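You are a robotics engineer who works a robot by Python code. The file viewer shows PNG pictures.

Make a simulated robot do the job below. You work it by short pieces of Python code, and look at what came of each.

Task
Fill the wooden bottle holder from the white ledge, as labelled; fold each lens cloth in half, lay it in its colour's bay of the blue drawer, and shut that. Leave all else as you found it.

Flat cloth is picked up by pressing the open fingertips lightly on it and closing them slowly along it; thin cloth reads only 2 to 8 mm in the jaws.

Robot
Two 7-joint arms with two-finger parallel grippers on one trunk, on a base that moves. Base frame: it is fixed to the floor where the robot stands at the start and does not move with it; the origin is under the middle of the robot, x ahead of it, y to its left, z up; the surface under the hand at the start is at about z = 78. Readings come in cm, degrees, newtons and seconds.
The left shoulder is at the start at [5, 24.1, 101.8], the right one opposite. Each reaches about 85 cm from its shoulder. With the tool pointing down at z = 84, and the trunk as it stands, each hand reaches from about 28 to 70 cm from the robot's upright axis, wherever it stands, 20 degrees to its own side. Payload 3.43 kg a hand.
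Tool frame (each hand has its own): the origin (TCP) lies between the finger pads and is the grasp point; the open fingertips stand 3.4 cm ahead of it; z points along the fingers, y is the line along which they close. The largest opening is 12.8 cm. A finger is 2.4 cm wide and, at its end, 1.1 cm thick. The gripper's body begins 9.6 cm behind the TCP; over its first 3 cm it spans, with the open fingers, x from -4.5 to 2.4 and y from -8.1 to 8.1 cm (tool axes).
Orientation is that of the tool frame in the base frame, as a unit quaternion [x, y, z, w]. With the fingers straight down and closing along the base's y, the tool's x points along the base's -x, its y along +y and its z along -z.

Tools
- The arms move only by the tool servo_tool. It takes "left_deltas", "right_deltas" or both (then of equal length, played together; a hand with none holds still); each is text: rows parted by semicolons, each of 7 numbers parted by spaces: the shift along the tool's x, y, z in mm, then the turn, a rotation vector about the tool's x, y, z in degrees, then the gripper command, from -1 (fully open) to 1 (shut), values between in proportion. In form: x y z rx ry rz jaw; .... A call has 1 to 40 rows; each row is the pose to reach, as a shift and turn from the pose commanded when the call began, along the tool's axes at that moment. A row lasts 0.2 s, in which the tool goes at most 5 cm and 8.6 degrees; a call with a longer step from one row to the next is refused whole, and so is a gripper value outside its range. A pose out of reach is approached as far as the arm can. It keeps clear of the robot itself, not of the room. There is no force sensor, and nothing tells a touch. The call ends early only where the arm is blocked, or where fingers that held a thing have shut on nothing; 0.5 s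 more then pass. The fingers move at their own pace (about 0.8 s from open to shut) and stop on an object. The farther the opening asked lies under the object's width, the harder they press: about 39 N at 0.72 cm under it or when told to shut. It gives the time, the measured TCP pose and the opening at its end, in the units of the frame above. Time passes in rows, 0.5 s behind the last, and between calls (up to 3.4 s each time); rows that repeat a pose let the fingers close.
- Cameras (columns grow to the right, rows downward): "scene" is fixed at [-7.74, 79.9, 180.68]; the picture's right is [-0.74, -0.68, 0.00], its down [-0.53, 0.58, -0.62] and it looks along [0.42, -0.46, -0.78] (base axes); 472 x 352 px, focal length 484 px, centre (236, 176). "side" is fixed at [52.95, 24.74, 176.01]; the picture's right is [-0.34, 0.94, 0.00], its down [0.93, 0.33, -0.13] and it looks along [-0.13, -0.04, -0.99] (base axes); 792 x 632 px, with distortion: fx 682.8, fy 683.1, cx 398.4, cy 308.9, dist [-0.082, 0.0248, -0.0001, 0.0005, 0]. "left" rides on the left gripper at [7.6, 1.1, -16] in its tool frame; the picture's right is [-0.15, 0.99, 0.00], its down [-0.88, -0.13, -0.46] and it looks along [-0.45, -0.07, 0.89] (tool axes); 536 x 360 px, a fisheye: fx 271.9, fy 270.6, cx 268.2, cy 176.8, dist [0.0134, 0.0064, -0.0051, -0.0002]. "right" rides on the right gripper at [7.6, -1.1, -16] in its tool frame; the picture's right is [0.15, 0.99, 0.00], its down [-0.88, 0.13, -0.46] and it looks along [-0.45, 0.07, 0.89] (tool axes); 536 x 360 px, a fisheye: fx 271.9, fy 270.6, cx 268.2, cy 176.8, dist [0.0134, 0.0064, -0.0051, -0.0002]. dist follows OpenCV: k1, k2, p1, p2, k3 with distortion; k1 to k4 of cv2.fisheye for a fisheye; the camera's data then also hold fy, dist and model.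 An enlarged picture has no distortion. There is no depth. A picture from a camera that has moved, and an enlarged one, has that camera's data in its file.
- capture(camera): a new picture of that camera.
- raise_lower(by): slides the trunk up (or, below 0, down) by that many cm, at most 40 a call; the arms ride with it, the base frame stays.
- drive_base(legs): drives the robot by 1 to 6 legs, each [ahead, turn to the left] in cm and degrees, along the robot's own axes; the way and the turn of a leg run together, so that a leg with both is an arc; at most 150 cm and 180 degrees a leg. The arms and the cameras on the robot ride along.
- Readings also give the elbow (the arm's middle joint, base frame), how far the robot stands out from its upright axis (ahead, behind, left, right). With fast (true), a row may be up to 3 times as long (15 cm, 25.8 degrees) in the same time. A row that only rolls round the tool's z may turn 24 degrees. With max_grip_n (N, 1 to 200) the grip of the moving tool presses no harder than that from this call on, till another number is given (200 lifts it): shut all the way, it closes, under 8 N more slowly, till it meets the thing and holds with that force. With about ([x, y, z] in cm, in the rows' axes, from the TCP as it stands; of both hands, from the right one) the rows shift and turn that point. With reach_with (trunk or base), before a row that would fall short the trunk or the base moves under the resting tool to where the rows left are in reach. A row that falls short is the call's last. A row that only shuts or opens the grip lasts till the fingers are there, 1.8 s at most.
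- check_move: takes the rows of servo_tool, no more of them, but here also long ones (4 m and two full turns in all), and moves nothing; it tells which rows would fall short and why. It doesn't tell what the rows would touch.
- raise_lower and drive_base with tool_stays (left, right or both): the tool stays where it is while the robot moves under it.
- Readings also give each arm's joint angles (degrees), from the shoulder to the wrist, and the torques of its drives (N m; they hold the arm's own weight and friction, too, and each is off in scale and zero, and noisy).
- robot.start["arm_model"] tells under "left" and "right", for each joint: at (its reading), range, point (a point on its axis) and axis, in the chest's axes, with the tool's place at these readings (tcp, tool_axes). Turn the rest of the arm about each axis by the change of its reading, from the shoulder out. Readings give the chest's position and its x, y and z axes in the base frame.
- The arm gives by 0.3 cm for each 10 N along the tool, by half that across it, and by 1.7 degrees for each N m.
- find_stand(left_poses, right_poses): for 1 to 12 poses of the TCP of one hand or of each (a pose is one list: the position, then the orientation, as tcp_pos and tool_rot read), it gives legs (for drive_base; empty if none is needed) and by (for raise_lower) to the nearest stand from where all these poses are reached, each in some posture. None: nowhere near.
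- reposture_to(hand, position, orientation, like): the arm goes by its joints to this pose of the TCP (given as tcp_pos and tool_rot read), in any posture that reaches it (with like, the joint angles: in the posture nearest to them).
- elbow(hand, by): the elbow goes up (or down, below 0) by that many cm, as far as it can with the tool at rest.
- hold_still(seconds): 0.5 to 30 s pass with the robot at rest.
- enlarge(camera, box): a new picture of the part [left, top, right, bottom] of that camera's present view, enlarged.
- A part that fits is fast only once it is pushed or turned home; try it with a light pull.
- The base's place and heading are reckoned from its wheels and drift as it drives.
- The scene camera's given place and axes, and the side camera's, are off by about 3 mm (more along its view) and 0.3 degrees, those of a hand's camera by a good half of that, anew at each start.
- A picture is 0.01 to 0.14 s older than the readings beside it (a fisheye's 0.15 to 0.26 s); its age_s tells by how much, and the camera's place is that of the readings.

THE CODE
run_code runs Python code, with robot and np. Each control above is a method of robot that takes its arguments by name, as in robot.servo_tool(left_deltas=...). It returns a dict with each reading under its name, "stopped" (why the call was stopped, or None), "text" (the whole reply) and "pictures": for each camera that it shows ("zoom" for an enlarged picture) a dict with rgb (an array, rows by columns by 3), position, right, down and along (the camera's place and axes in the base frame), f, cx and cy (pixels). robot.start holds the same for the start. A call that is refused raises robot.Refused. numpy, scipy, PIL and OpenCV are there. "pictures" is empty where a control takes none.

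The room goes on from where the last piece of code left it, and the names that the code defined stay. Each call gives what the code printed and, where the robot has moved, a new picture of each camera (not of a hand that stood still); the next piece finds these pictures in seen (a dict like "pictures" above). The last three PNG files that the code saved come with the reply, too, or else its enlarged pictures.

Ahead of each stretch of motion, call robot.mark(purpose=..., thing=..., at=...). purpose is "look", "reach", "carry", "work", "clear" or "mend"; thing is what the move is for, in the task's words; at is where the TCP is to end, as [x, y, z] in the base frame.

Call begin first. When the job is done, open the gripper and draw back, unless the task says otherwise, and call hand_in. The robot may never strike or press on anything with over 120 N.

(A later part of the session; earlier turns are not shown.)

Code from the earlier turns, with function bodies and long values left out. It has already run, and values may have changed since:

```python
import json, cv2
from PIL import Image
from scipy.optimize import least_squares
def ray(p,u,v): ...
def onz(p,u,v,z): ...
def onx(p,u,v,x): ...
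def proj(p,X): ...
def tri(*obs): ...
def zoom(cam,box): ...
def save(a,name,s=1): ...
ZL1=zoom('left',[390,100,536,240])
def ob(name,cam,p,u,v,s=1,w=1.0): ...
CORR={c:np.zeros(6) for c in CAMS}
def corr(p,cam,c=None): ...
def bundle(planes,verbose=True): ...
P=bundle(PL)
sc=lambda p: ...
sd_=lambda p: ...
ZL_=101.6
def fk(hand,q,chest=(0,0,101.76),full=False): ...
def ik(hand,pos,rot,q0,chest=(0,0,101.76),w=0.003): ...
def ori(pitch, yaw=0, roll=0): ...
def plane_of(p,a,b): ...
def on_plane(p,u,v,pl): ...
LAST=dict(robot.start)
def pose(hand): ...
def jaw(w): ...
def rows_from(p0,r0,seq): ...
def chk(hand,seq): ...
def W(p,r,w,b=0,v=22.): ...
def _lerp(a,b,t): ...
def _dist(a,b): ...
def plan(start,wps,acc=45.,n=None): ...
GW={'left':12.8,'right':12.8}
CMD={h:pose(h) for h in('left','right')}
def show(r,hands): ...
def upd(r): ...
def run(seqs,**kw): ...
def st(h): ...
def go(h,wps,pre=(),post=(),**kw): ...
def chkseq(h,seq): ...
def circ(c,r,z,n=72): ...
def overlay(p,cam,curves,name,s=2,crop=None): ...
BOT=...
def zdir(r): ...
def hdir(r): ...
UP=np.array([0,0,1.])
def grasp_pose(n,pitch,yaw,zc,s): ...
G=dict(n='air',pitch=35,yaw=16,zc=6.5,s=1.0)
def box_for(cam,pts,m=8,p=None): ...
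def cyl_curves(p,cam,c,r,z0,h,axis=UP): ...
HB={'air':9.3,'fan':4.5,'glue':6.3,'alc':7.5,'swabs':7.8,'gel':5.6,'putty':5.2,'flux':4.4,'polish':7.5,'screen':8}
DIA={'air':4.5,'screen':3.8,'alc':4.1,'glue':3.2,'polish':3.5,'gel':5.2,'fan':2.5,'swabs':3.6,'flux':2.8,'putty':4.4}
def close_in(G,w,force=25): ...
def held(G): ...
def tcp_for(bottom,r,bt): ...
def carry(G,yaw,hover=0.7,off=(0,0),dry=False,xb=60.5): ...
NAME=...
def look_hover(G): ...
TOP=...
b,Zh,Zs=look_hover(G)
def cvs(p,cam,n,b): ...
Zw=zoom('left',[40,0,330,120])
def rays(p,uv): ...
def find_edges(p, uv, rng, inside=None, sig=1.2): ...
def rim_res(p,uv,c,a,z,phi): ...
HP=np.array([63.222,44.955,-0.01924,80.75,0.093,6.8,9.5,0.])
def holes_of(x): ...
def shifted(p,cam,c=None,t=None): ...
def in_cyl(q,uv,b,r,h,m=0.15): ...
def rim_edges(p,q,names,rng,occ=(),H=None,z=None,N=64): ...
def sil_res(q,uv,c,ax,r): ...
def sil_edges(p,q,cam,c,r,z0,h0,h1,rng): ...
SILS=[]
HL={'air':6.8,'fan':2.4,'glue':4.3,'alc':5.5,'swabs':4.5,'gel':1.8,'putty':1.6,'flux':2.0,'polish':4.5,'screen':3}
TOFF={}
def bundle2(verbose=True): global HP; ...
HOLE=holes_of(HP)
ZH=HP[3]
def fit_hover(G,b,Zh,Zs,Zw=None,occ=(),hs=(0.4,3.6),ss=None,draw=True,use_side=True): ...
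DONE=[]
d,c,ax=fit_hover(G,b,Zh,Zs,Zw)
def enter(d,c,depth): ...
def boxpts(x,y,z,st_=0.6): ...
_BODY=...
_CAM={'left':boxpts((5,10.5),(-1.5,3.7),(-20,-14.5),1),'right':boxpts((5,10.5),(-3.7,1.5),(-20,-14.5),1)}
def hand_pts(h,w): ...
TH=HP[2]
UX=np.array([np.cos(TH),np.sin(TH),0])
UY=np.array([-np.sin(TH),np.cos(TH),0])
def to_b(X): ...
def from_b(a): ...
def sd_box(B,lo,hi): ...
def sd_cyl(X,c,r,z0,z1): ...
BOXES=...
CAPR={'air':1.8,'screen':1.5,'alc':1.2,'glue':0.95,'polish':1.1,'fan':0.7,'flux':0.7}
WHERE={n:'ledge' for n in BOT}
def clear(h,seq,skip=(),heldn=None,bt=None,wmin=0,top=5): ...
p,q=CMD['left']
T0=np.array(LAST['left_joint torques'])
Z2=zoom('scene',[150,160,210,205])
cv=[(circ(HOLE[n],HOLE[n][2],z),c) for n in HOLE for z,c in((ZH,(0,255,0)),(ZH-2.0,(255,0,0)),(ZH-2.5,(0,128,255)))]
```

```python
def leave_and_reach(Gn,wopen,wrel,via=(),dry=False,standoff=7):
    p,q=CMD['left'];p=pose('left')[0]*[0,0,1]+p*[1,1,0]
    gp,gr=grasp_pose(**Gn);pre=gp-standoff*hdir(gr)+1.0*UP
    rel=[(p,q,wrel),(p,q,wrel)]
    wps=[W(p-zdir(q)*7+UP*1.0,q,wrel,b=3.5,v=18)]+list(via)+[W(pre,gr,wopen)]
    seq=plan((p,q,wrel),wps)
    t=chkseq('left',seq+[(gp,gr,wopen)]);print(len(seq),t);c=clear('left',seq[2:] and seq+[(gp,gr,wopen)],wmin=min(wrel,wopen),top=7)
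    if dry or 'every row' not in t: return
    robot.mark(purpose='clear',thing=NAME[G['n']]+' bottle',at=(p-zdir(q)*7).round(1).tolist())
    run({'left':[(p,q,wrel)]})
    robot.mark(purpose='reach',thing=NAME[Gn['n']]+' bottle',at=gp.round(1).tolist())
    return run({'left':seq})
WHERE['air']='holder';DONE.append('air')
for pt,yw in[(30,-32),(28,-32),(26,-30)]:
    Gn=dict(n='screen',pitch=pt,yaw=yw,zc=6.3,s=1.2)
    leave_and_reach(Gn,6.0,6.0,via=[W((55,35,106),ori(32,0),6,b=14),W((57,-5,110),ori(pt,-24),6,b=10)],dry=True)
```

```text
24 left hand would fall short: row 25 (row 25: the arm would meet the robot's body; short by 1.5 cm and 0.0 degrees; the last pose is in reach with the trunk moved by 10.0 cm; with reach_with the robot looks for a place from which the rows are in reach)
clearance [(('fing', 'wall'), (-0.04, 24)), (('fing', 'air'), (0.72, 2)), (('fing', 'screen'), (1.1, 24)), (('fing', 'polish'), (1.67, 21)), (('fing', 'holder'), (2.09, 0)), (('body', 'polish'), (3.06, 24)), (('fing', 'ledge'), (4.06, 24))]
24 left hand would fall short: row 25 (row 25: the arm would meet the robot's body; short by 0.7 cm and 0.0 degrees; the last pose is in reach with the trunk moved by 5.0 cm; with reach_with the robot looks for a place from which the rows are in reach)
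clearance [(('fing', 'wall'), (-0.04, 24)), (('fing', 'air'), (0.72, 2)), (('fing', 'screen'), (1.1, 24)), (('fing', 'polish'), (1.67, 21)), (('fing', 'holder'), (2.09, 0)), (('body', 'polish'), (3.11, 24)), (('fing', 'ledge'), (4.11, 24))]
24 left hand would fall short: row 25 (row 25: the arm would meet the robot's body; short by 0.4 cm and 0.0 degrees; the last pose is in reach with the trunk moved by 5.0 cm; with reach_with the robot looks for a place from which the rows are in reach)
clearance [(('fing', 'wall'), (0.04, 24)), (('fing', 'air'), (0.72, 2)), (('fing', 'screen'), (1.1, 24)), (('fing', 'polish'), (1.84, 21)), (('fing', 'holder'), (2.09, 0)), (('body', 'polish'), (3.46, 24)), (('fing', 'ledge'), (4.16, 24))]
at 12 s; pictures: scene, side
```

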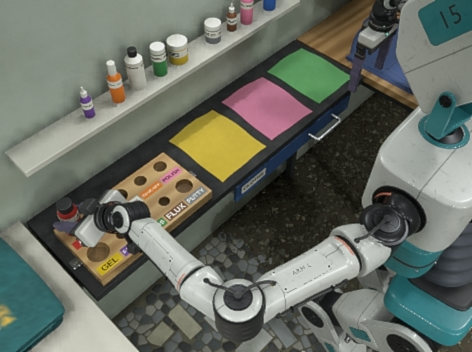

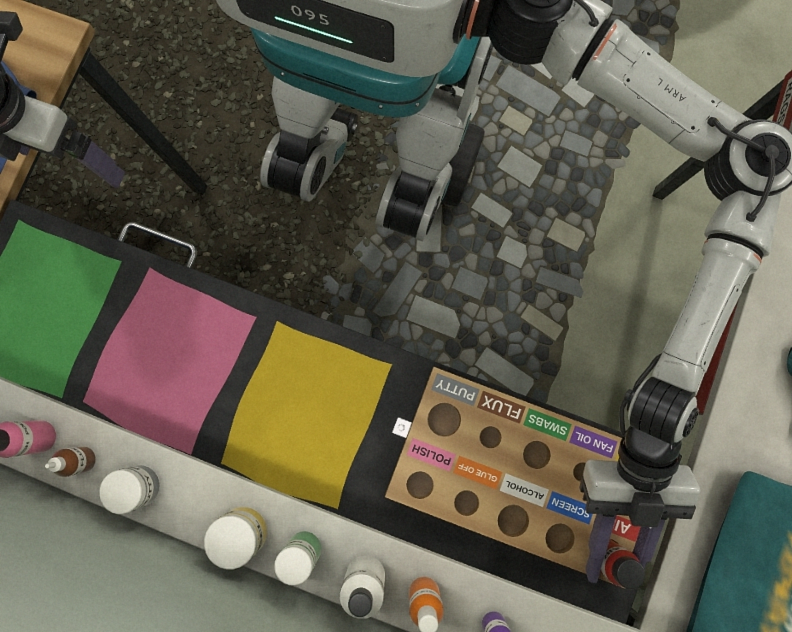

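```python
qn=np.array(LAST['left_joint angles'])
for dz in(0,10,14):
    for pt,yw in[(26,-30),(30,-28),(30,-25),(27,-25)]:
        gp,gr=grasp_pose('screen',pt,yw,6.0,2.0);q,e=ik('left',gp,gr,np.array([110,0,-95,50,-105,45,-135.]),(0,0,101.76+dz));print(dz,pt,yw,q.round(0),round(e,2))
    for n,pt,yw,z in[('screen',30,14,85.7),('alc',35,12,85.7),('polish',32,5,85.7),('gel',35,20,84),('fan',35,18,84),('putty',35,10,84)]:
        r_=ori(pt,yw);q,e=ik('left',np.r_[HOLE[n][:2],z]-2*hdir(r_),r_,qn,(0,0,101.76+dz));print('   hole',dz,n,q.round(0),round(e,2),fk('left',q,(0,0,101.76+dz),True)[2][3].round(0))
```

```text
0 26 -30 [ 112.  -16.  -93.   39. -104.   44. -142.] 0.0
0 30 -28 [ 112.  -20.  -90.   31. -101.   49. -148.] 0.25
0 30 -25 [ 112.  -20.  -90.   32. -105.   50. -142.] 0.55
0 27 -25 [ 113.  -20.  -94.   34. -105.   48. -138.] 0.0
   hole 0 screen [  91.   79.  -99.   98. -141.   38. -119.] 0.0 [ 13.  54. 102.]
   hole 0 alc [  93.   74.  -99.  104. -137.   48. -118.] 0.0 [ 15.  53. 102.]
   hole 0 polish [  89.   64.  -96.  114. -149.   58. -105.] 0.0 [ 20.  51. 101.]
   hole 0 gel [  94.   95. -102.  106. -134.   40. -127.] 0.0 [  4.  55. 101.]
   hole 0 fan [  94.   93. -102.  116. -141.   47. -117.] 0.0 [  5.  55. 101.]
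   hole 0 putty [  89.   72.  -99.  133. -152.   71.  -95.] 0.01 [ 16.  53. 101.]
10 26 -30 [ 104.  -12. -100.   51. -119.   39. -125.] 0.0
10 30 -28 [ 105.  -15. -100.   45. -111.   43. -131.] 0.0
10 30 -25 [ 106.  -17. -101.   43. -112.   45. -127.] 0.0
10 27 -25 [ 105.  -15. -102.   48. -119.   43. -120.] 0.0
   hole 10 screen [  64.   75.  -84.   93. -161.   32. -103.] 0.02 [ 14.  54. 108.]
   hole 10 alc [  78.   71.  -98.   99. -155.   40. -103.] 0.01 [ 17.  53. 109.]
   hole 10 polish [  64.   61.  -82.  108. -161.   54. -104.] 0.66 [ 20.  50. 105.]
   hole 10 gel [  84.   89. -110.  100. -159.   29.  -99.] 0.01 [  7.  55. 111.]
   hole 10 fan [  11.   86.  -34.  110. -161.   40. -101.] 0.19 [  7.  55. 109.]
   hole 10 putty [ 101.   61. -130.  125. -161.   63.  -76.] 1.49 [ 21.  51. 114.]
14 26 -30 [ 100.  -11. -102.   53. -126.   38. -119.] 0.0
14 30 -28 [ 102.  -14. -102.   47. -116.   41. -125.] 0.0
14 30 -25 [ 102.  -16. -103.   46. -118.   43. -122.] 0.0
14 27 -25 [ 101.  -15. -103.   50. -125.   42. -115.] 0.0
   hole 14 screen [  25.   65.  -38.   89. -161.   33. -122.] 0.04 [ 13.  52. 104.]
   hole 14 alc [  65.   69.  -89.   96. -161.   39. -101.] 0.02 [ 17.  52. 110.]
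   hole 14 polish [  47.   57.  -64.  104. -161.   51. -114.] 1.52 [ 19.  49. 104.]
   hole 14 gel [  -4.   79.  -19.   96. -161.   30. -108.] 0.05 [  6.  54. 109.]
   hole 14 fan [ -11.   61.   -1.  106. -161.   43. -128.] 0.02 [  4.  51. 101.]
   hole 14 putty [ 106.   49. -144.  121. -161.   62.  -62.] 2.43 [ 26.  47. 120.]
at 12 s; pictures: none, as the robot has not moved
```

```python
for pt,yw in[(26,-30),(25,-28),(27,-31)]:
    Gn=dict(n='screen',pitch=pt,yaw=yw,zc=6.0,s=2.0)
    leave_and_reach(Gn,5.3,6.0,via=[W((55,35,106),ori(32,0),6,b=14),W((57,-5,110),ori(pt,-24),5.5,b=10)],dry=True)
```

```text
24 every row is in reach
clearance [(('fing', 'air'), (0.39, 0)), (('fing', 'screen'), (0.75, 24)), (('fing', 'wall'), (0.84, 24)), (('fing', 'holder'), (2.09, 0)), (('fing', 'polish'), (2.44, 21)), (('body', 'polish'), (4.1, 24)), (('fing', 'ledge'), (4.21, 24))]
24 every row is in reach
clearance [(('fing', 'air'), (0.39, 0)), (('fing', 'screen'), (0.75, 24)), (('fing', 'wall'), (0.93, 24)), (('fing', 'holder'), (2.09, 0)), (('fing', 'polish'), (2.62, 24)), (('fing', 'ledge'), (4.22, 24)), (('body', 'polish'), (4.42, 24))]
24 every row is in reach
clearance [(('fing', 'air'), (0.39, 0)), (('fing', 'screen'), (0.75, 24)), (('fing', 'wall'), (0.79, 24)), (('fing', 'holder'), (2.09, 0)), (('fing', 'polish'), (2.34, 21)), (('body', 'polish'), (3.94, 24)), (('fing', 'ledge'), (4.2, 24))]
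at 12 s; pictures: scene, side
```

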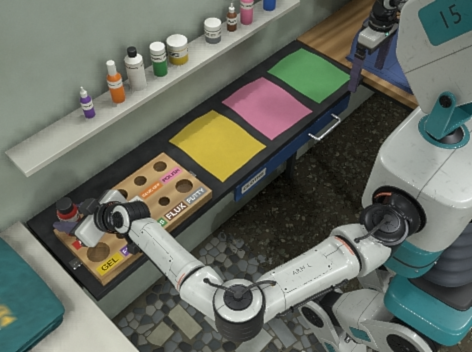

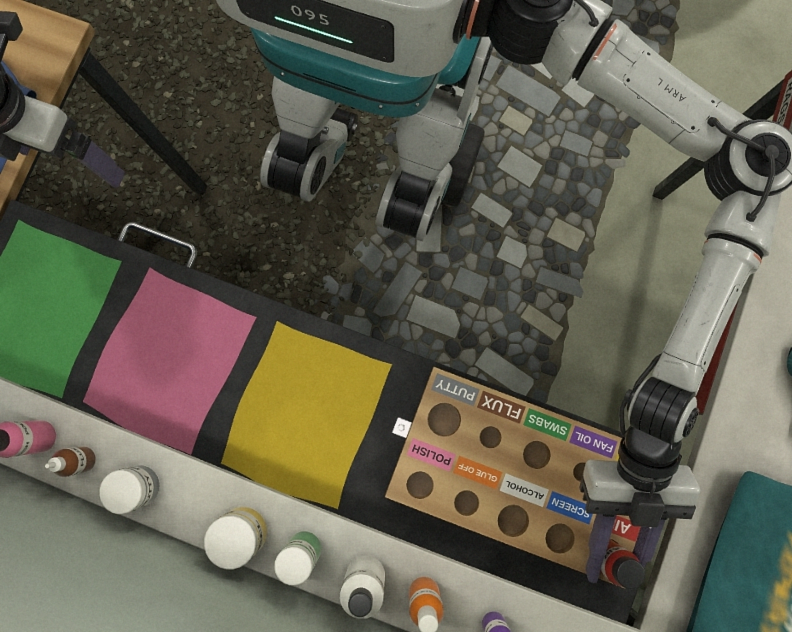

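```python
def leave_and_reach(Gn,wopen,wrel,via=(),dry=False,standoff=7,back=7):
    p,q=CMD['left']
    gp,gr=grasp_pose(**Gn);pre=gp-standoff*hdir(gr)+1.0*UP
    wps=[W(p-zdir(q)*back+UP*1.0,q,wrel,b=3.5,v=18)]+list(via)+[W(pre,gr,wopen)]
    seq=plan((p,q,wrel),wps);g0=GW['left'];GW['left']=wrel
    t=chkseq('left',seq+[(gp,gr,wopen)]);print(len(seq),t);c=clear('left',seq+[(gp,gr,wopen)],top=7);GW['left']=g0
    if dry or 'every row' not in t or c<0.3: print('not run');return
    robot.mark(purpose='clear',thing=NAME[G['n']]+' bottle',at=(p-zdir(q)*back).round(1).tolist())
    run({'left':[(p,q,wrel)]})
    assert LAST['left_opening']>wrel-0.4
    robot.mark(purpose='reach',thing=NAME[Gn['n']]+' bottle',at=gp.round(1).tolist())
    return run({'left':seq})
Gn=dict(n='screen',pitch=26,yaw=-30,zc=6.0,s=2.0)
r=leave_and_reach(Gn,5.3,6.0,via=[W((55,35,106),ori(32,0),6,b=14),W((57,-5,110),ori(26,-24),5.5,b=10)]);G=Gn
A1=zoom('left',[205,60,345,235]);A2=zoom('left',[330,60,536,235])
for p,nm in((A1,'a.png'),(A2,'b.png')):
    cv=[(c,(0,255,0)) for n in('screen','polish','flux','putty') for c in cyl_curves(p,'left',BOT[n],BOT[n][2],ZL_,HB[n])]
    overlay(p,'left',cv,nm,1.6)
```

```text
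24 every row is in reach
clearance [(('fing', 'air'), (0.72, 2)), (('fing', 'screen'), (0.75, 24)), (('fing', 'wall'), (0.84, 24)), (('fing', 'holder'), (1.97, 0)), (('fing', 'polish'), (2.44, 21)), (('body', 'polish'), (4.1, 24)), (('fing', 'ledge'), (4.21, 24))]
t=12.4 | left p=[62.6  58.22 85.48] err=[ 0.068 -0.035 -0.016] ang=0.32 open=6.00 q=[94, 77, -101, 82, -119, 35, -141] chest 101.79 
t=17.6 | left p=[ 62.54 -16.54 109.49] err=[-0.041  0.011  0.013] ang=0.39 open=5.40 q=[112, -1, -85, 69, -118, 56, -126] chest 101.85
at 18 s; pictures: scene, left, side, a.png, b.png
```

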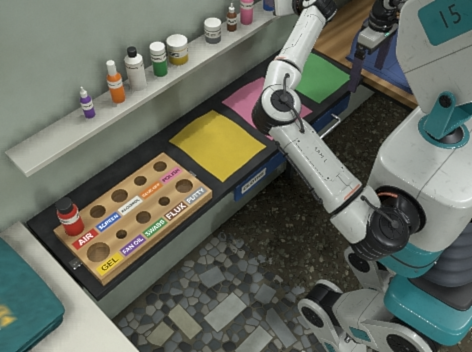

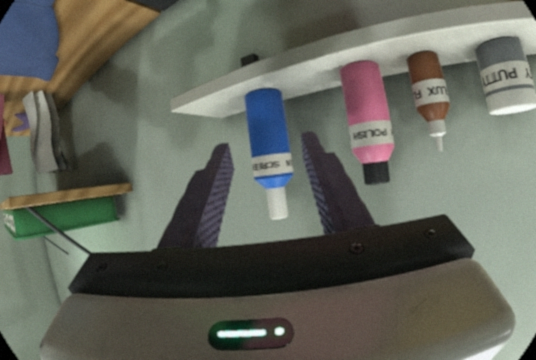

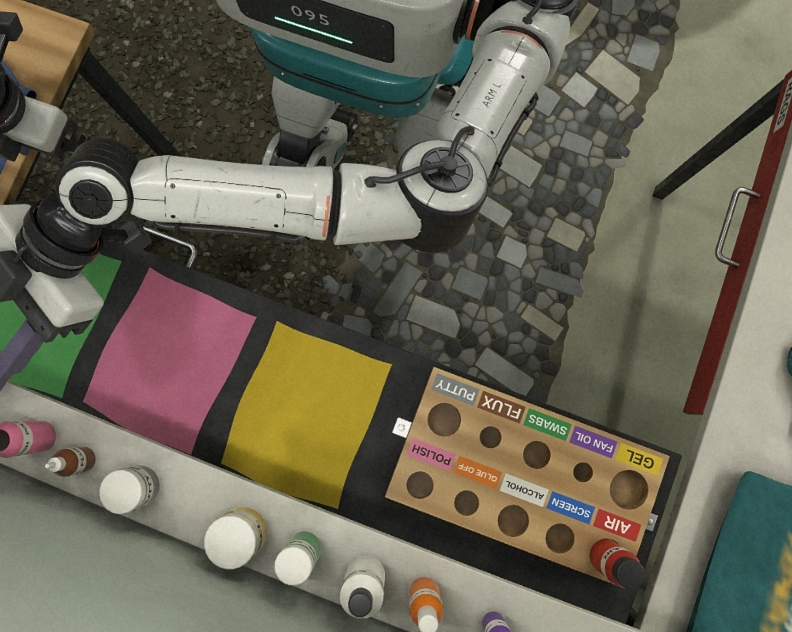

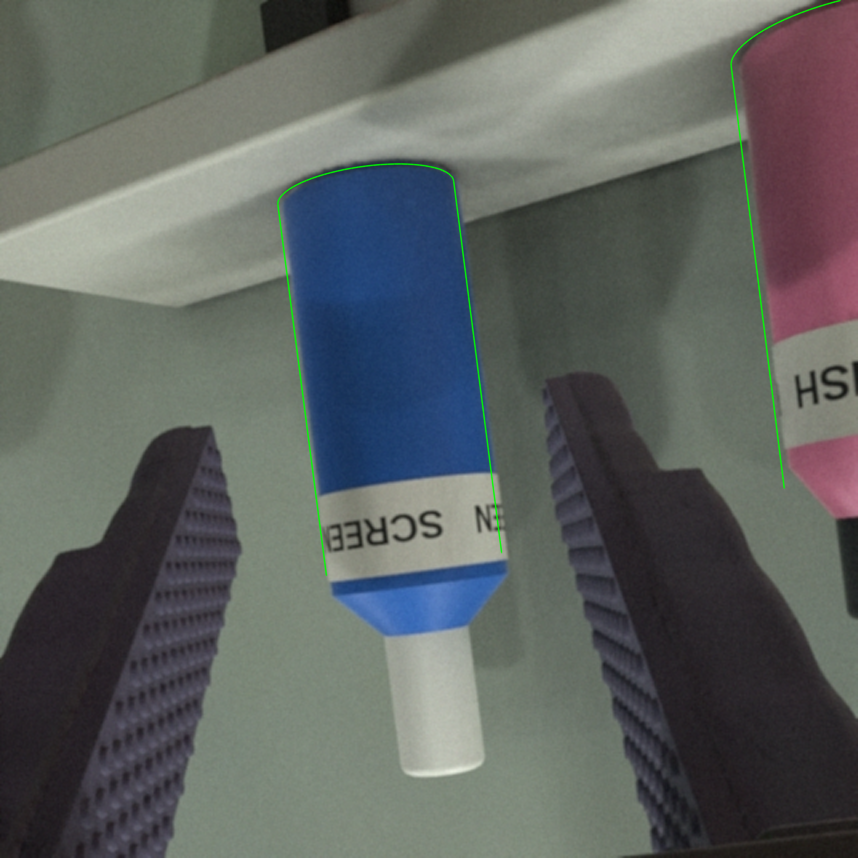

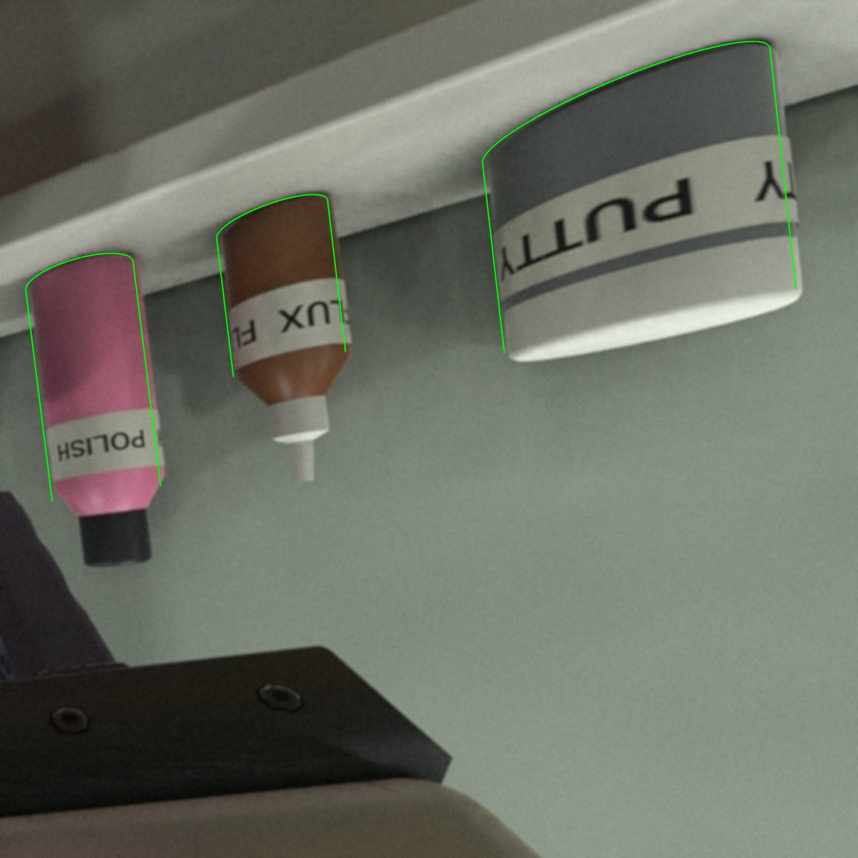

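```python
import io,contextlib
def refine(pics,key):
    for p,ns in pics:
        for n in ns: SILS.append(('left',p,key,n,sil_edges(p,corr(p,'left'),'left',BOT[n],BOT[n][2],ZL_,0.4,HL[n],7)))
    old={n:np.array(BOT[n][:2]) for n in BOT}
    with contextlib.redirect_stdout(io.StringIO()): bundle2(False)
    print('toff',TOFF[key],'left',CORR['left'],{n:(np.array(BOT[n][:2])-old[n]).round(2).tolist() for p,ns in pics for n in ns},'HP',HP[:4])
    global HOLE,ZH
    HOLE=holes_of(HP);ZH=HP[3]
HL['screen']=5.8;HB['screen']=8.3;HB['polish']=6.9;CAPR['screen']=0.9
refine([(A1,['screen']),(A2,['polish','flux','putty'])],'pscreen')
def top_of(p,n,u,v):
    o,d=ray(corr(p,'left'),u,v);t=((np.array(BOT[n][:2])-o[:2])@d[:2])/(d[:2]@d[:2]);return (o+d*t)[2]-ZL_
print(top_of(A1,'screen',444/1.6,771/1.6),top_of(A2,'polish',117/1.6,562/1.6))
TOP['screen']=12.4;TOP['polish']=10.3
r=close_in(G,5.3)
```

```text
toff [-0.017 -0.032  0.   ] left [-0.043 -0.066 -0.029 -0.233  0.118 -0.09 ] {'screen': [0.16, -0.12], 'polish': [0.03, 0.06], 'flux': [0.04, 0.02], 'putty': [0.05, 0.0]} HP [63.201 44.854 -0.019 80.8  ]
12.598810280095066 9.956521042164226
t=20.3 | left p=[ 68.78 -20.15 108.47] err=[-0.027  0.019 -0.007] ang=0.31 open=3.70 q=[108, -16, -84, 37, -112, 48, -145] chest 101.85
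at 20 s; pictures: scene, left, side
```

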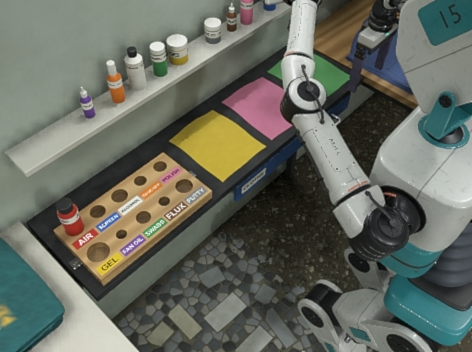

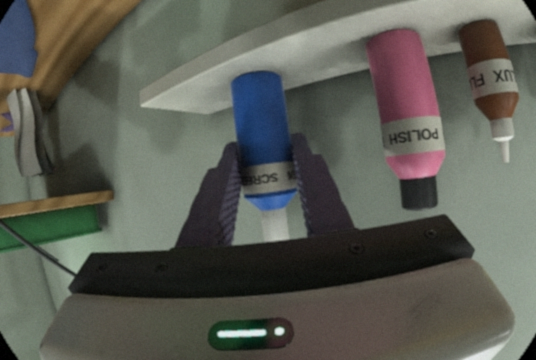

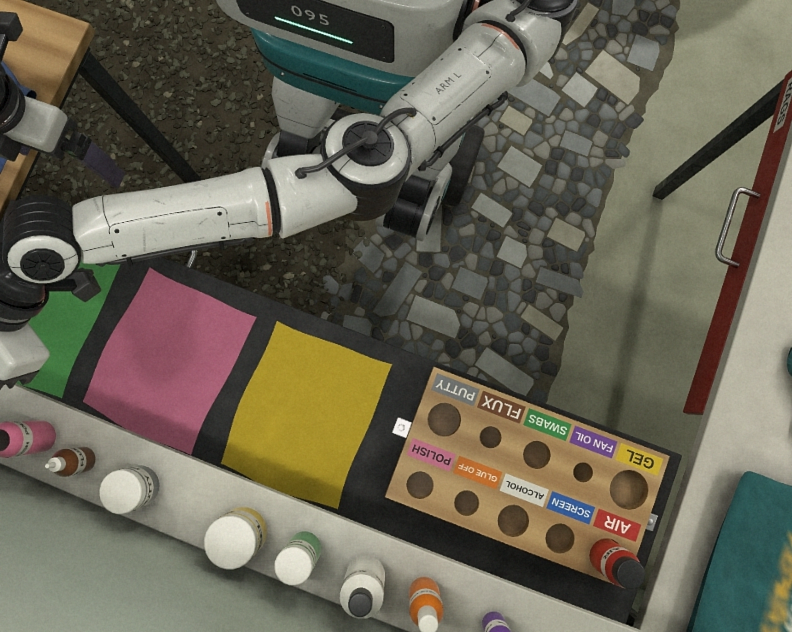

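```python
TOP['screen']=12.6;TOP['polish']=10.0
def carry(G,yaw,hover=0.6,off=(-0.05,-0.03),dry=False,xb=60.5,zover=15.5,minc=0.25):
    n=G['n'];bt=held(G);r0=CMD['left'][1];r1=ori(G['pitch'],yaw);b=np.array([BOT[n][0],BOT[n][1],ZL_]);h=np.array([HOLE[n][0]+off[0],HOLE[n][1]+off[1],ZH])
    d=hdir(r0);b1=b+1.8*UP-0.5*d;b2=b+2.4*UP-d*(b[0]-xb)/d[0]
    b3=h+np.array([-1.0 if h[0]>60 else 0,0,0])+UP*zover;b4=h+UP*4
    wps=[W(tcp_for(b1,r0,bt),r0,0,b=1.4,v=12),W(tcp_for(b2,r0,bt),r0,0,b=3.5),W(tcp_for(b3,r1,bt),r1,0,b=7),W(tcp_for(b4,r1,bt),r1,0,b=3),W(tcp_for(h+UP*hover,r1,bt),r1,0,v=8)]
    seq=plan(st('left'),wps);end=[(tcp_for(h-UP*2.2,r1,bt),r1,0)];t=chkseq('left',seq+end);print(len(seq),t)
    c=clear('left',seq+end,skip=[('bottle','holder'),('bottle','bench'),('bottle','ledge')],heldn=n,bt=bt,wmin=DIA[n])
    zb=[(p+r.apply(bt)) for p,r,w in seq];print('bottle vs ledge',np.round([sd_box(to_b(np.vstack([circ(x,DIA[n]/2,x[2]+z,16) for z in np.linspace(0,TOP[n],8)])),*BOXES['ledge']).min() for x in zb],1))
    if dry or 'every row' not in t or c<minc: print('not run');return
    robot.mark(purpose='carry',thing=NAME[n]+' bottle',at=end[0][0].round(1).tolist())
    return run({'left':seq})
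def measure(G,**kw):
    global b,Zh,Zs,Zw
    b,Zh,Zs=look_hover(G);Zw=zoom('left',[90,0,420,130])
    occ=[(np.r_[HOLE[k][:2],ZH],DIA[k]/2,TOP[k]-2) for k in DONE]
    return fit_hover(G,b,Zh,Zs,Zw,occ,**kw)
r=carry(G,10)
if r: d,c,ax=measure(G)
```

```text
26 every row is in reach
clearance [(('fing', 'wall'), (1.11, 0)), (('fing', 'air'), (1.45, 24)), (('fing', 'holder'), (2.13, 26)), (('bottle', 'wall'), (2.22, 0)), (('fing', 'ledge'), (2.65, 20))]
bottle vs ledge [0.7 1.8 1.9 2.3 3.7 4.2 4.  3.8 3.7 3.6 3.5 3.5 3.5 3.4 3.4 3.4 3.4 3.3 3.3 3.3 3.1 2.7 2.6 4.3 5.9 6.4]
t=26.1 | left p=[61.52 51.3  88.21] err=[ 0.012 -0.023 -0.066] ang=0.22 open=3.70 q=[89, 82, -95, 99, -140, 33, -123] chest 101.77 
tool off [ 0.037  0.021 -0.237 -0.07   0.024 -0.094] | bottle-model [-0.118 -0.123  0.   ] tilt deg [-0.562  0.019] r 1.894
res hand 0.005 60 side 0.036 31
SHIFT needed [0.102 0.146]
at 26 s; pictures: scene, left, side, fit.png
```

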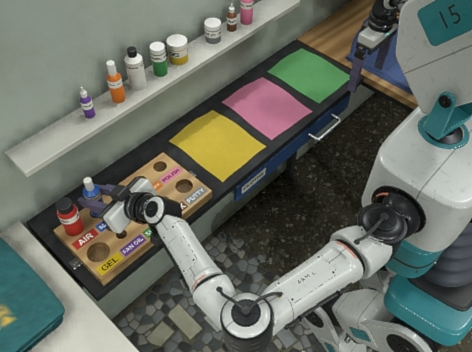

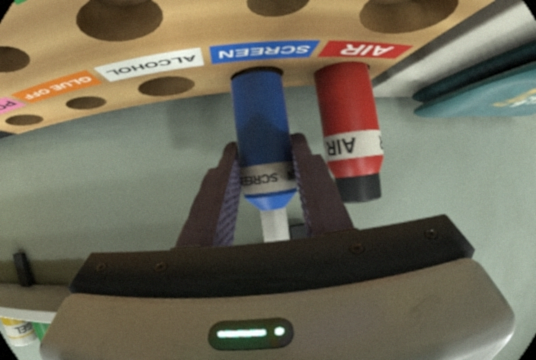

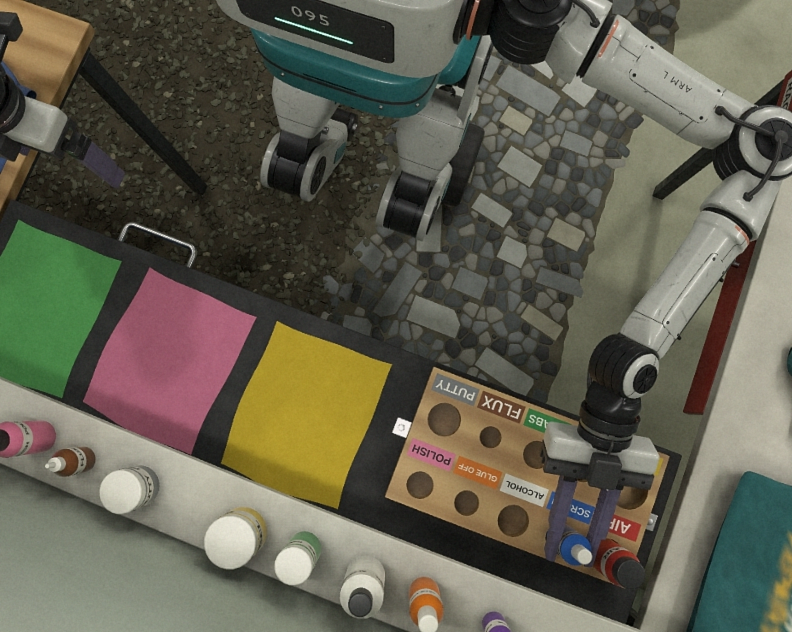

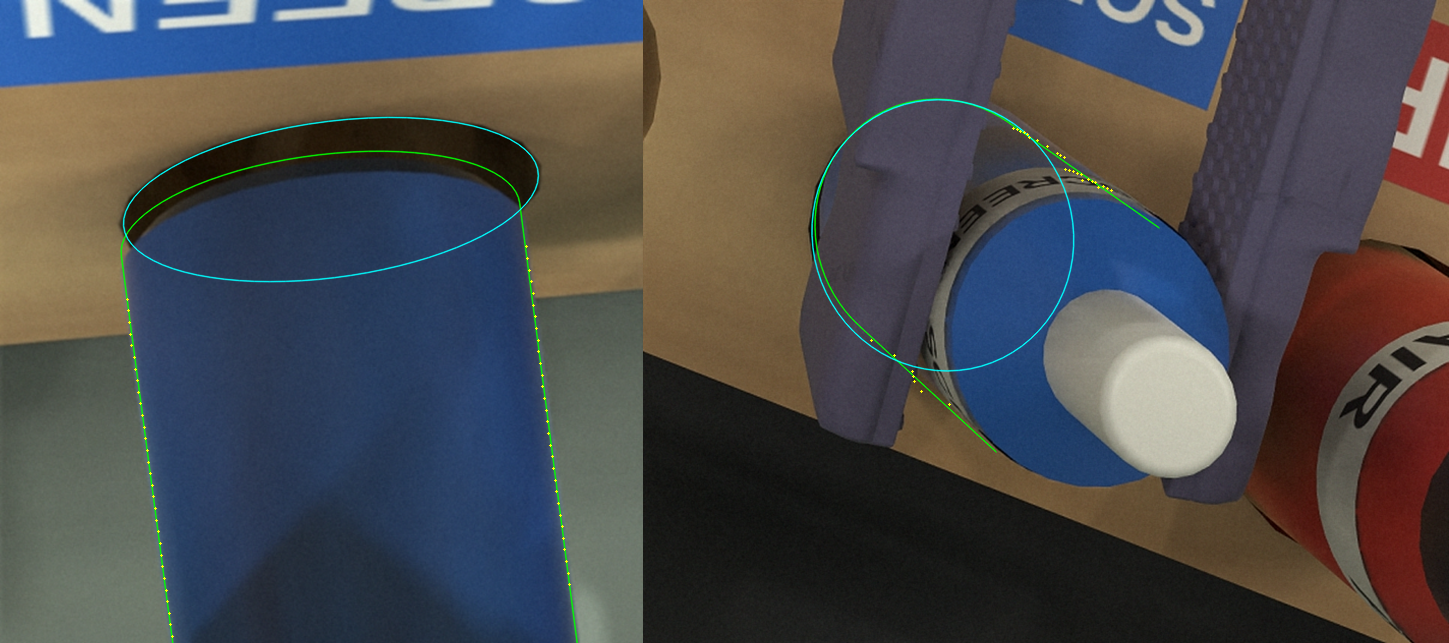

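```python
def big_side(n,c,ax,name='a.png',p=None,gain=1.6):
    p=dict(p or Zs);im=p['rgb'].astype(np.float32);im=cv2.GaussianBlur(im,(0,0),0.8);p['rgb']=np.clip((im-im.mean())*gain+120,0,255).astype(np.uint8)
    q=sd_(p);H=holes_of(HP)
    cv=[(k[::1],(0,255,0)) for k in cyl_curves(q,'none',c,DIA[n]/2,c[2],HB[n],ax)]+[(circ(H[n],H[n][2],HP[3]),(0,255,255))]
    if n in CAPR: t=c+ax*TOP[n];cv.append((circ(t,CAPR[n],t[2]),(255,0,0)))
    a=overlay(q,'none',cv,None,1.7);b_=overlay(q,'none',[],None,1.7)
    save(a,name);save(b_,'b.png')
big_side('screen',c,ax)
```

```text
at 26 s; pictures: a.png, b.png
```

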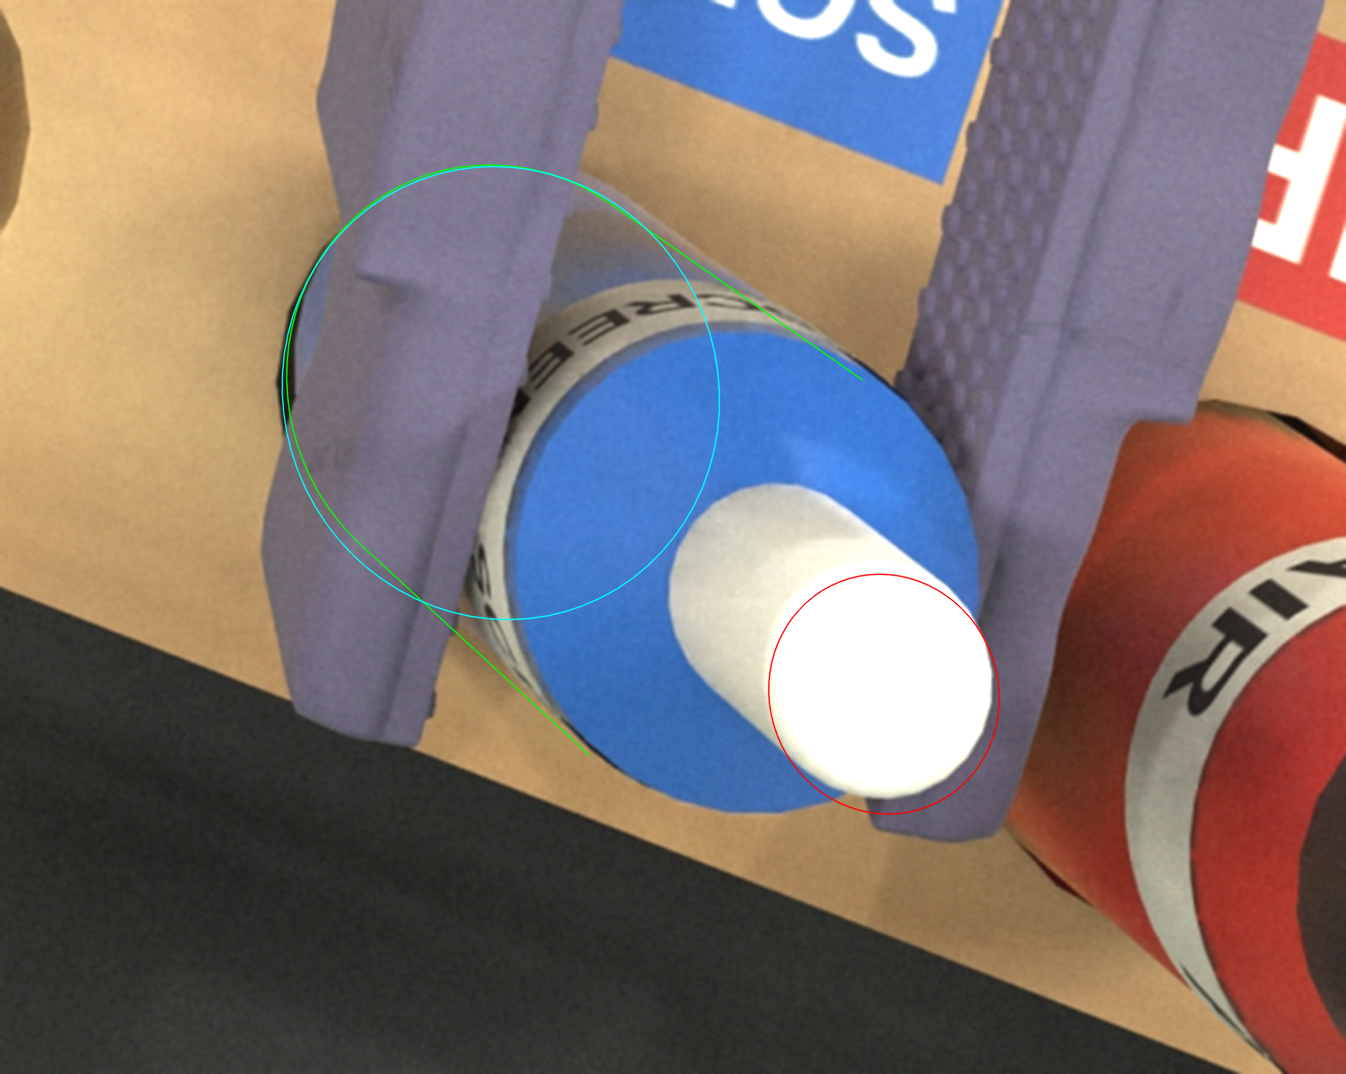

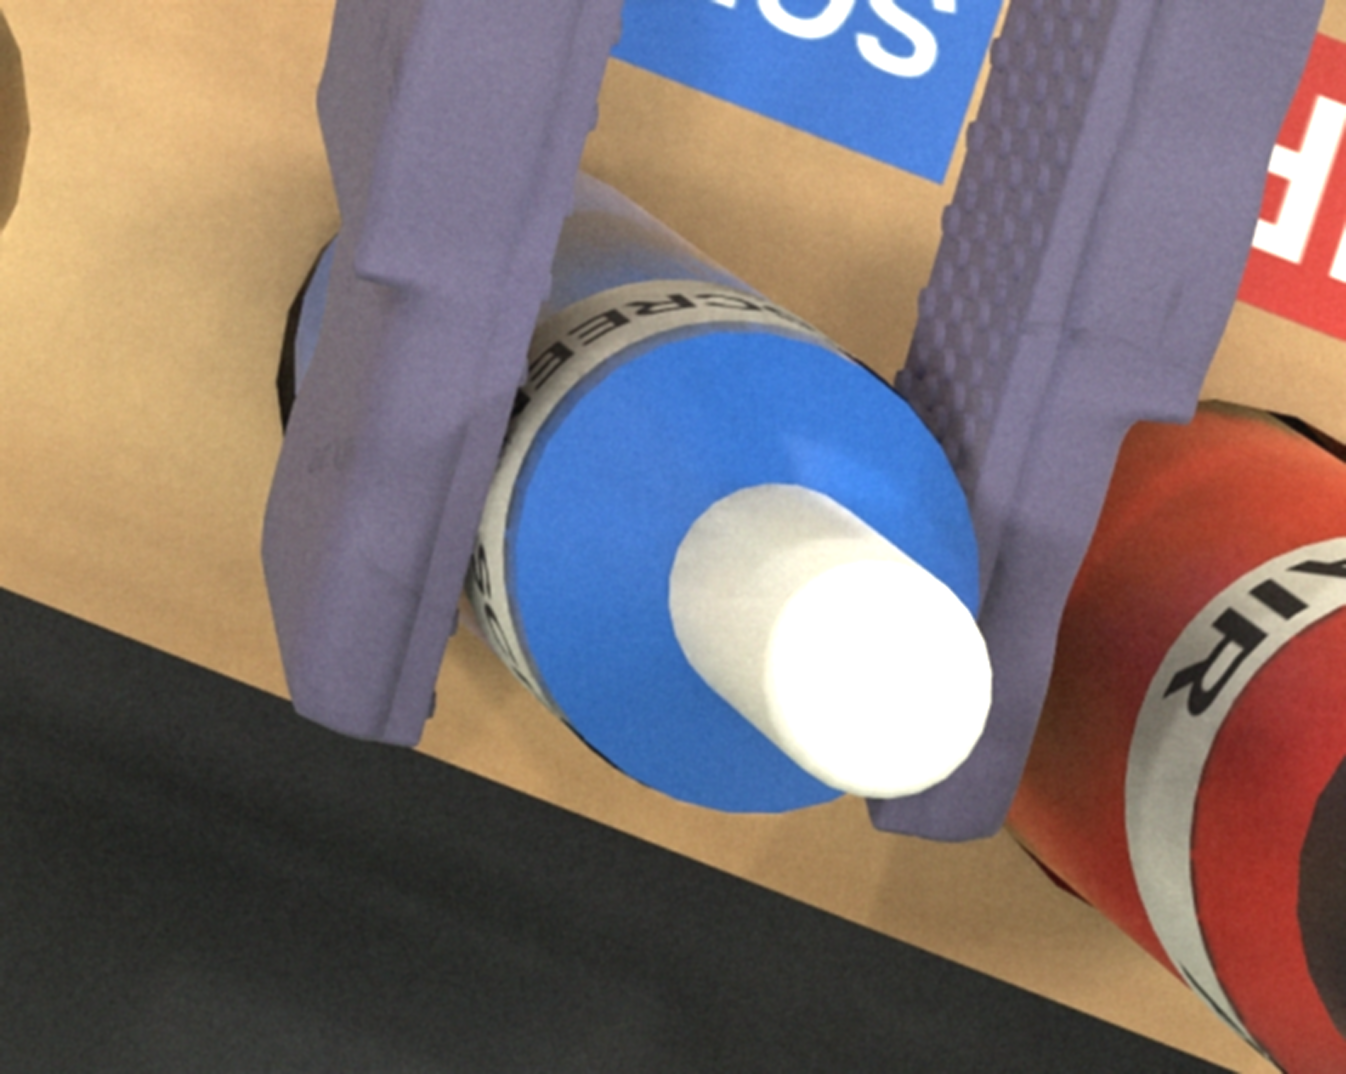

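```python
def side_fix(n,c,ax,pts,s=1.7,r=None):
    q=sd_(Zs);uv=np.array(pts,float)/s;r=r or DIA[n]/2;o=corr(Zh,'left')['position'];v=(c-o)*[1,1,0];v/=np.linalg.norm(v)
    sol=least_squares(lambda x:sil_res(q,uv,c+v*x[0],ax,r),[0.]);c2=c+v*sol.x[0];print('along',sol.x,'res',sol.fun,'SHIFT',HOLE[n][:2]-c2[:2]);return HOLE[n][:2]-c2[:2],c2
d,c=side_fix('screen',c,ax,[(581,172),(640,212),(700,254),(740,281),(462,617),(500,660)])
T0=np.array(LAST['left_joint torques'])
r=enter(d,c,0.7);print(np.array(LAST['left_joint torques'])-T0)
Z=zoom('left',[205,30,315,140])
```

```text
along [-0.104] res [-0.013 -0.006 -0.008 -0.003 -0.042  0.01 ] SHIFT [0.205 0.158]
t=27.5 | left p=[61.66 51.46 87.22] err=[-0.053 -0.021 -0.055] ang=0.20 open=3.70 q=[88, 81, -96, 98, -143, 31, -120] chest 102.14 
[ 0.06 -0.07 -0.18 -0.35 -0.03  0.08  0.04]
at 28 s; pictures: scene, left, side, 082_zoom.png
```

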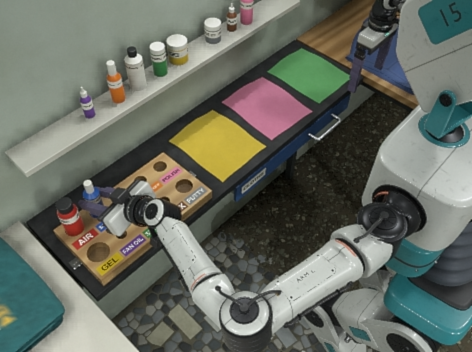

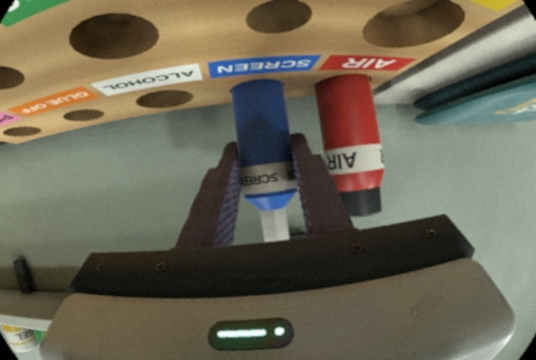

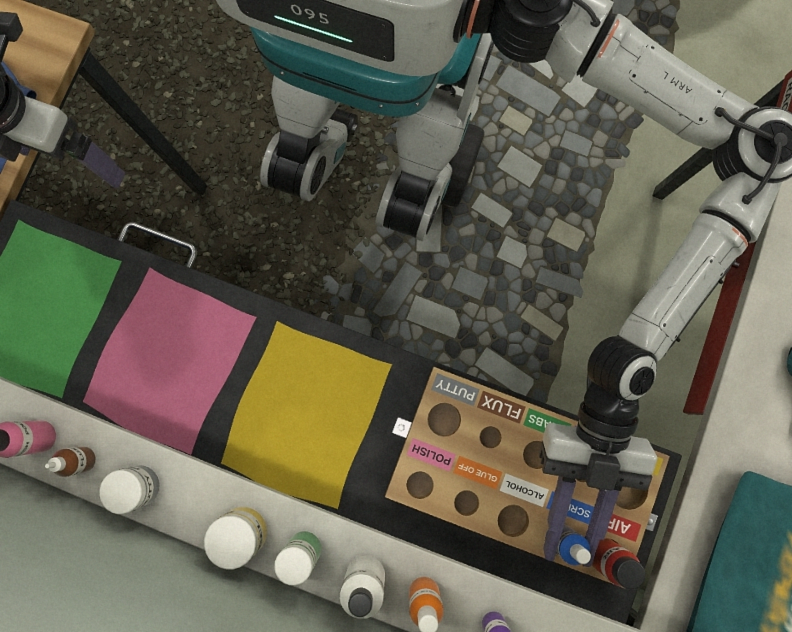

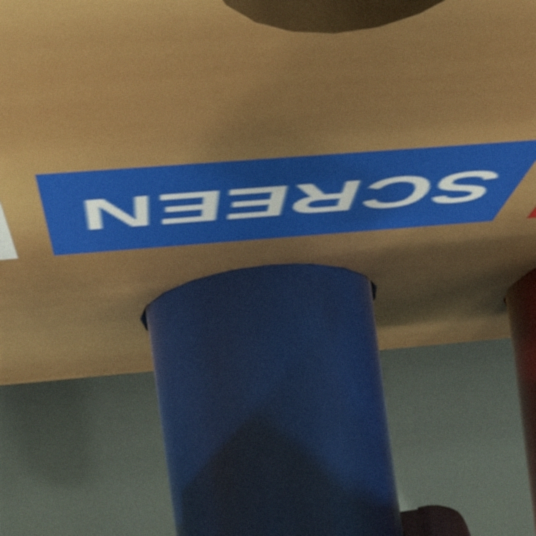

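```python
def seat(G,zb=78.75):
    p,q=CMD['left'];dz=(p+q.apply(held(G)))[2]-zb
    r=go('left',[W(p-UP*dz,q,0,v=4)]);print('bottom z',(pose('left')[0]+pose('left')[1].apply(held(G)))[2].round(2))
    WHERE[G['n']]='holder';DONE.append(G['n']);return r
r=seat(G)
assert abs(pose('left')[0][2]-CMD['left'][0][2])<0.3
def pre_look(G,others=()):
    global A1
    A1=zoom('left',[195,45,355,235]);n=G['n']
    refine([(A1,[n])],'p'+n)
    q=shifted(A1,'left',t=TOFF['p'+n])
    overlay(q,'none',[(c,(0,255,0)) for k in BOT if WHERE[k]=='ledge' and abs(BOT[k][1]-BOT[n][1])<9 for c in cyl_curves(q,'none',BOT[k],BOT[k][2],ZL_,HB[k])],'pre.png',1.4)
Gn=dict(n='alc',pitch=35,yaw=0,zc=5.8,s=1.5)
r=leave_and_reach(Gn,5.4,5.2,via=[W((56,38,104),ori(33,4),5.4,b=9)])
if r: G=Gn;pre_look(G)
```

```text
t=28.4 | left p=[61.71 51.47 85.68] err=[-0.003 -0.011  0.053] ang=0.22 open=3.70 q=[86, 81, -96, 97, -147, 30, -116] chest 102.15 
bottom z 78.81
13 every row is in reach
clearance [(('fing', 'screen'), (0.6, 0)), (('fing', 'air'), (0.64, 0)), (('fing', 'alc'), (0.65, 13)), (('fing', 'glue'), (0.75, 13)), (('fing', 'swabs'), (0.98, 13)), (('fing', 'wall'), (1.41, 13)), (('fing', 'holder'), (2.43, 0))]
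t=29.1 | left p=[61.71 51.46 85.57] err=[-0.003 -0.021 -0.057] ang=0.22 open=5.18 q=[86, 81, -96, 97, -147, 30, -116] chest 102.14 
t=32.2 | left p=[ 63.37  27.5  109.29] err=[-0.011 -0.03   0.03 ] ang=0.12 open=5.50 q=[114, 50, -84, 94, -111, 74, -134] chest 101.67 
toff [ 0.006 -0.001  0.   ] left [-0.044 -0.065 -0.025 -0.234  0.118 -0.089] {'alc': [-0.0, 0.0]} HP [63.203 44.852 -0.019 80.798]
at 32 s; pictures: scene, left, side, pre.png
```

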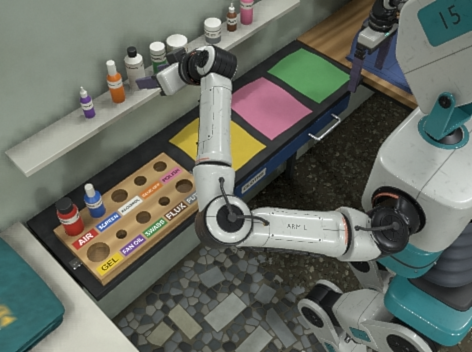

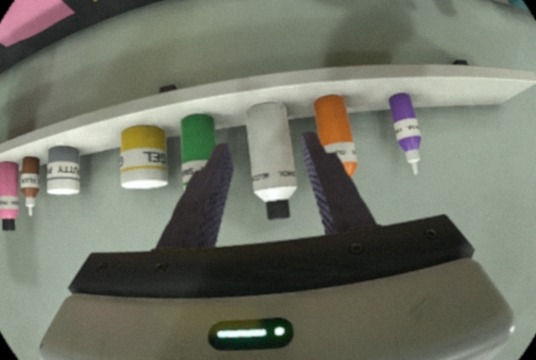

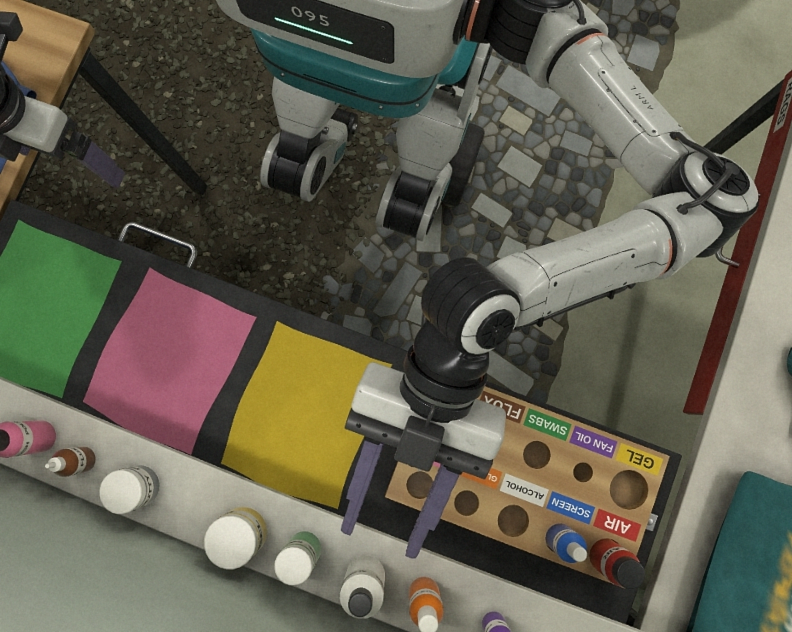

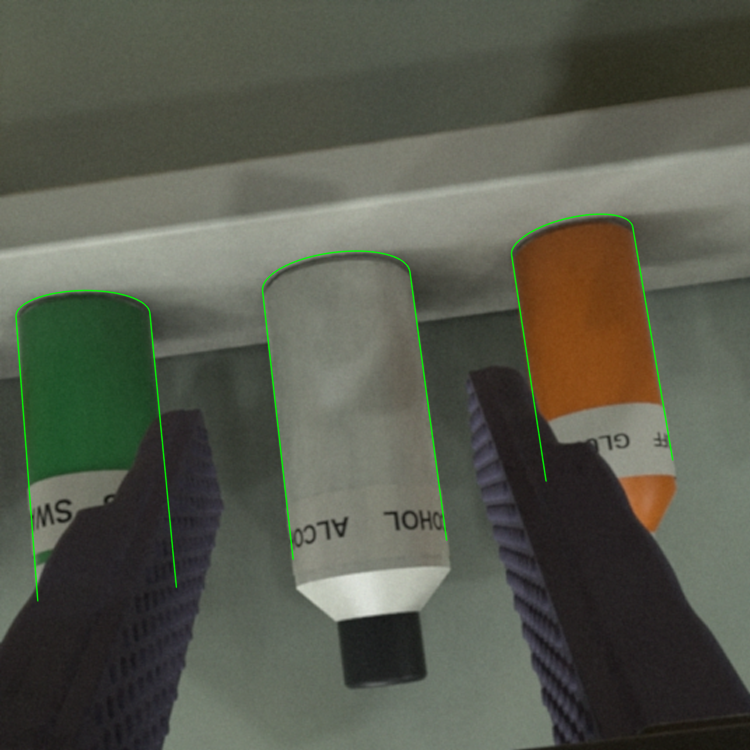

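```python
HB['alc']=8.2
r=close_in(G,5.4)
assert abs(LAST['left_opening']-DIA[G['n']])<0.35
r=carry(G,8,off=(0.0,0.03),hover=0.65)
if r:
    d,c,ax=measure(G);big_side(G['n'],c,ax);Image.open('fit.png').save('fit.png')
```

```text
t=35.0 | left p=[ 70.38  27.48 108.25] err=[ 0.001 -0.05  -0.01 ] ang=0.03 open=4.01 q=[110, 41, -85, 77, -112, 67, -141] chest 101.67 
15 every row is in reach
clearance [(('fing', 'glue'), (1.41, 0)), (('fing', 'wall'), (1.51, 0)), (('fing', 'holder'), (1.55, 15)), (('fing', 'screen'), (1.64, 13)), (('fing', 'swabs'), (1.68, 0))]
bottle vs ledge [0.7 1.8 1.9 2.5 4.2 4.2 3.9 3.6 3.2 2.9 2.5 3.5 5.8 7.5 8.1]
t=38.3 | left p=[62.03 44.71 88.09] err=[ 0.044 -0.001 -0.019] ang=0.20 open=4.01 q=[92, 75, -93, 101, -129, 47, -129] chest 101.96 
tool off [-0.007  0.024  0.244 -0.106 -0.049 -0.044] | bottle-model [-0.026 -0.098  0.   ] tilt deg [0.397 0.098] r 2.05
res hand 0.001 60 side 0.008 46
SHIFT needed [-0.004  0.066]
at 38 s; pictures: scene, left, side, a.png, b.png, fit.png
```

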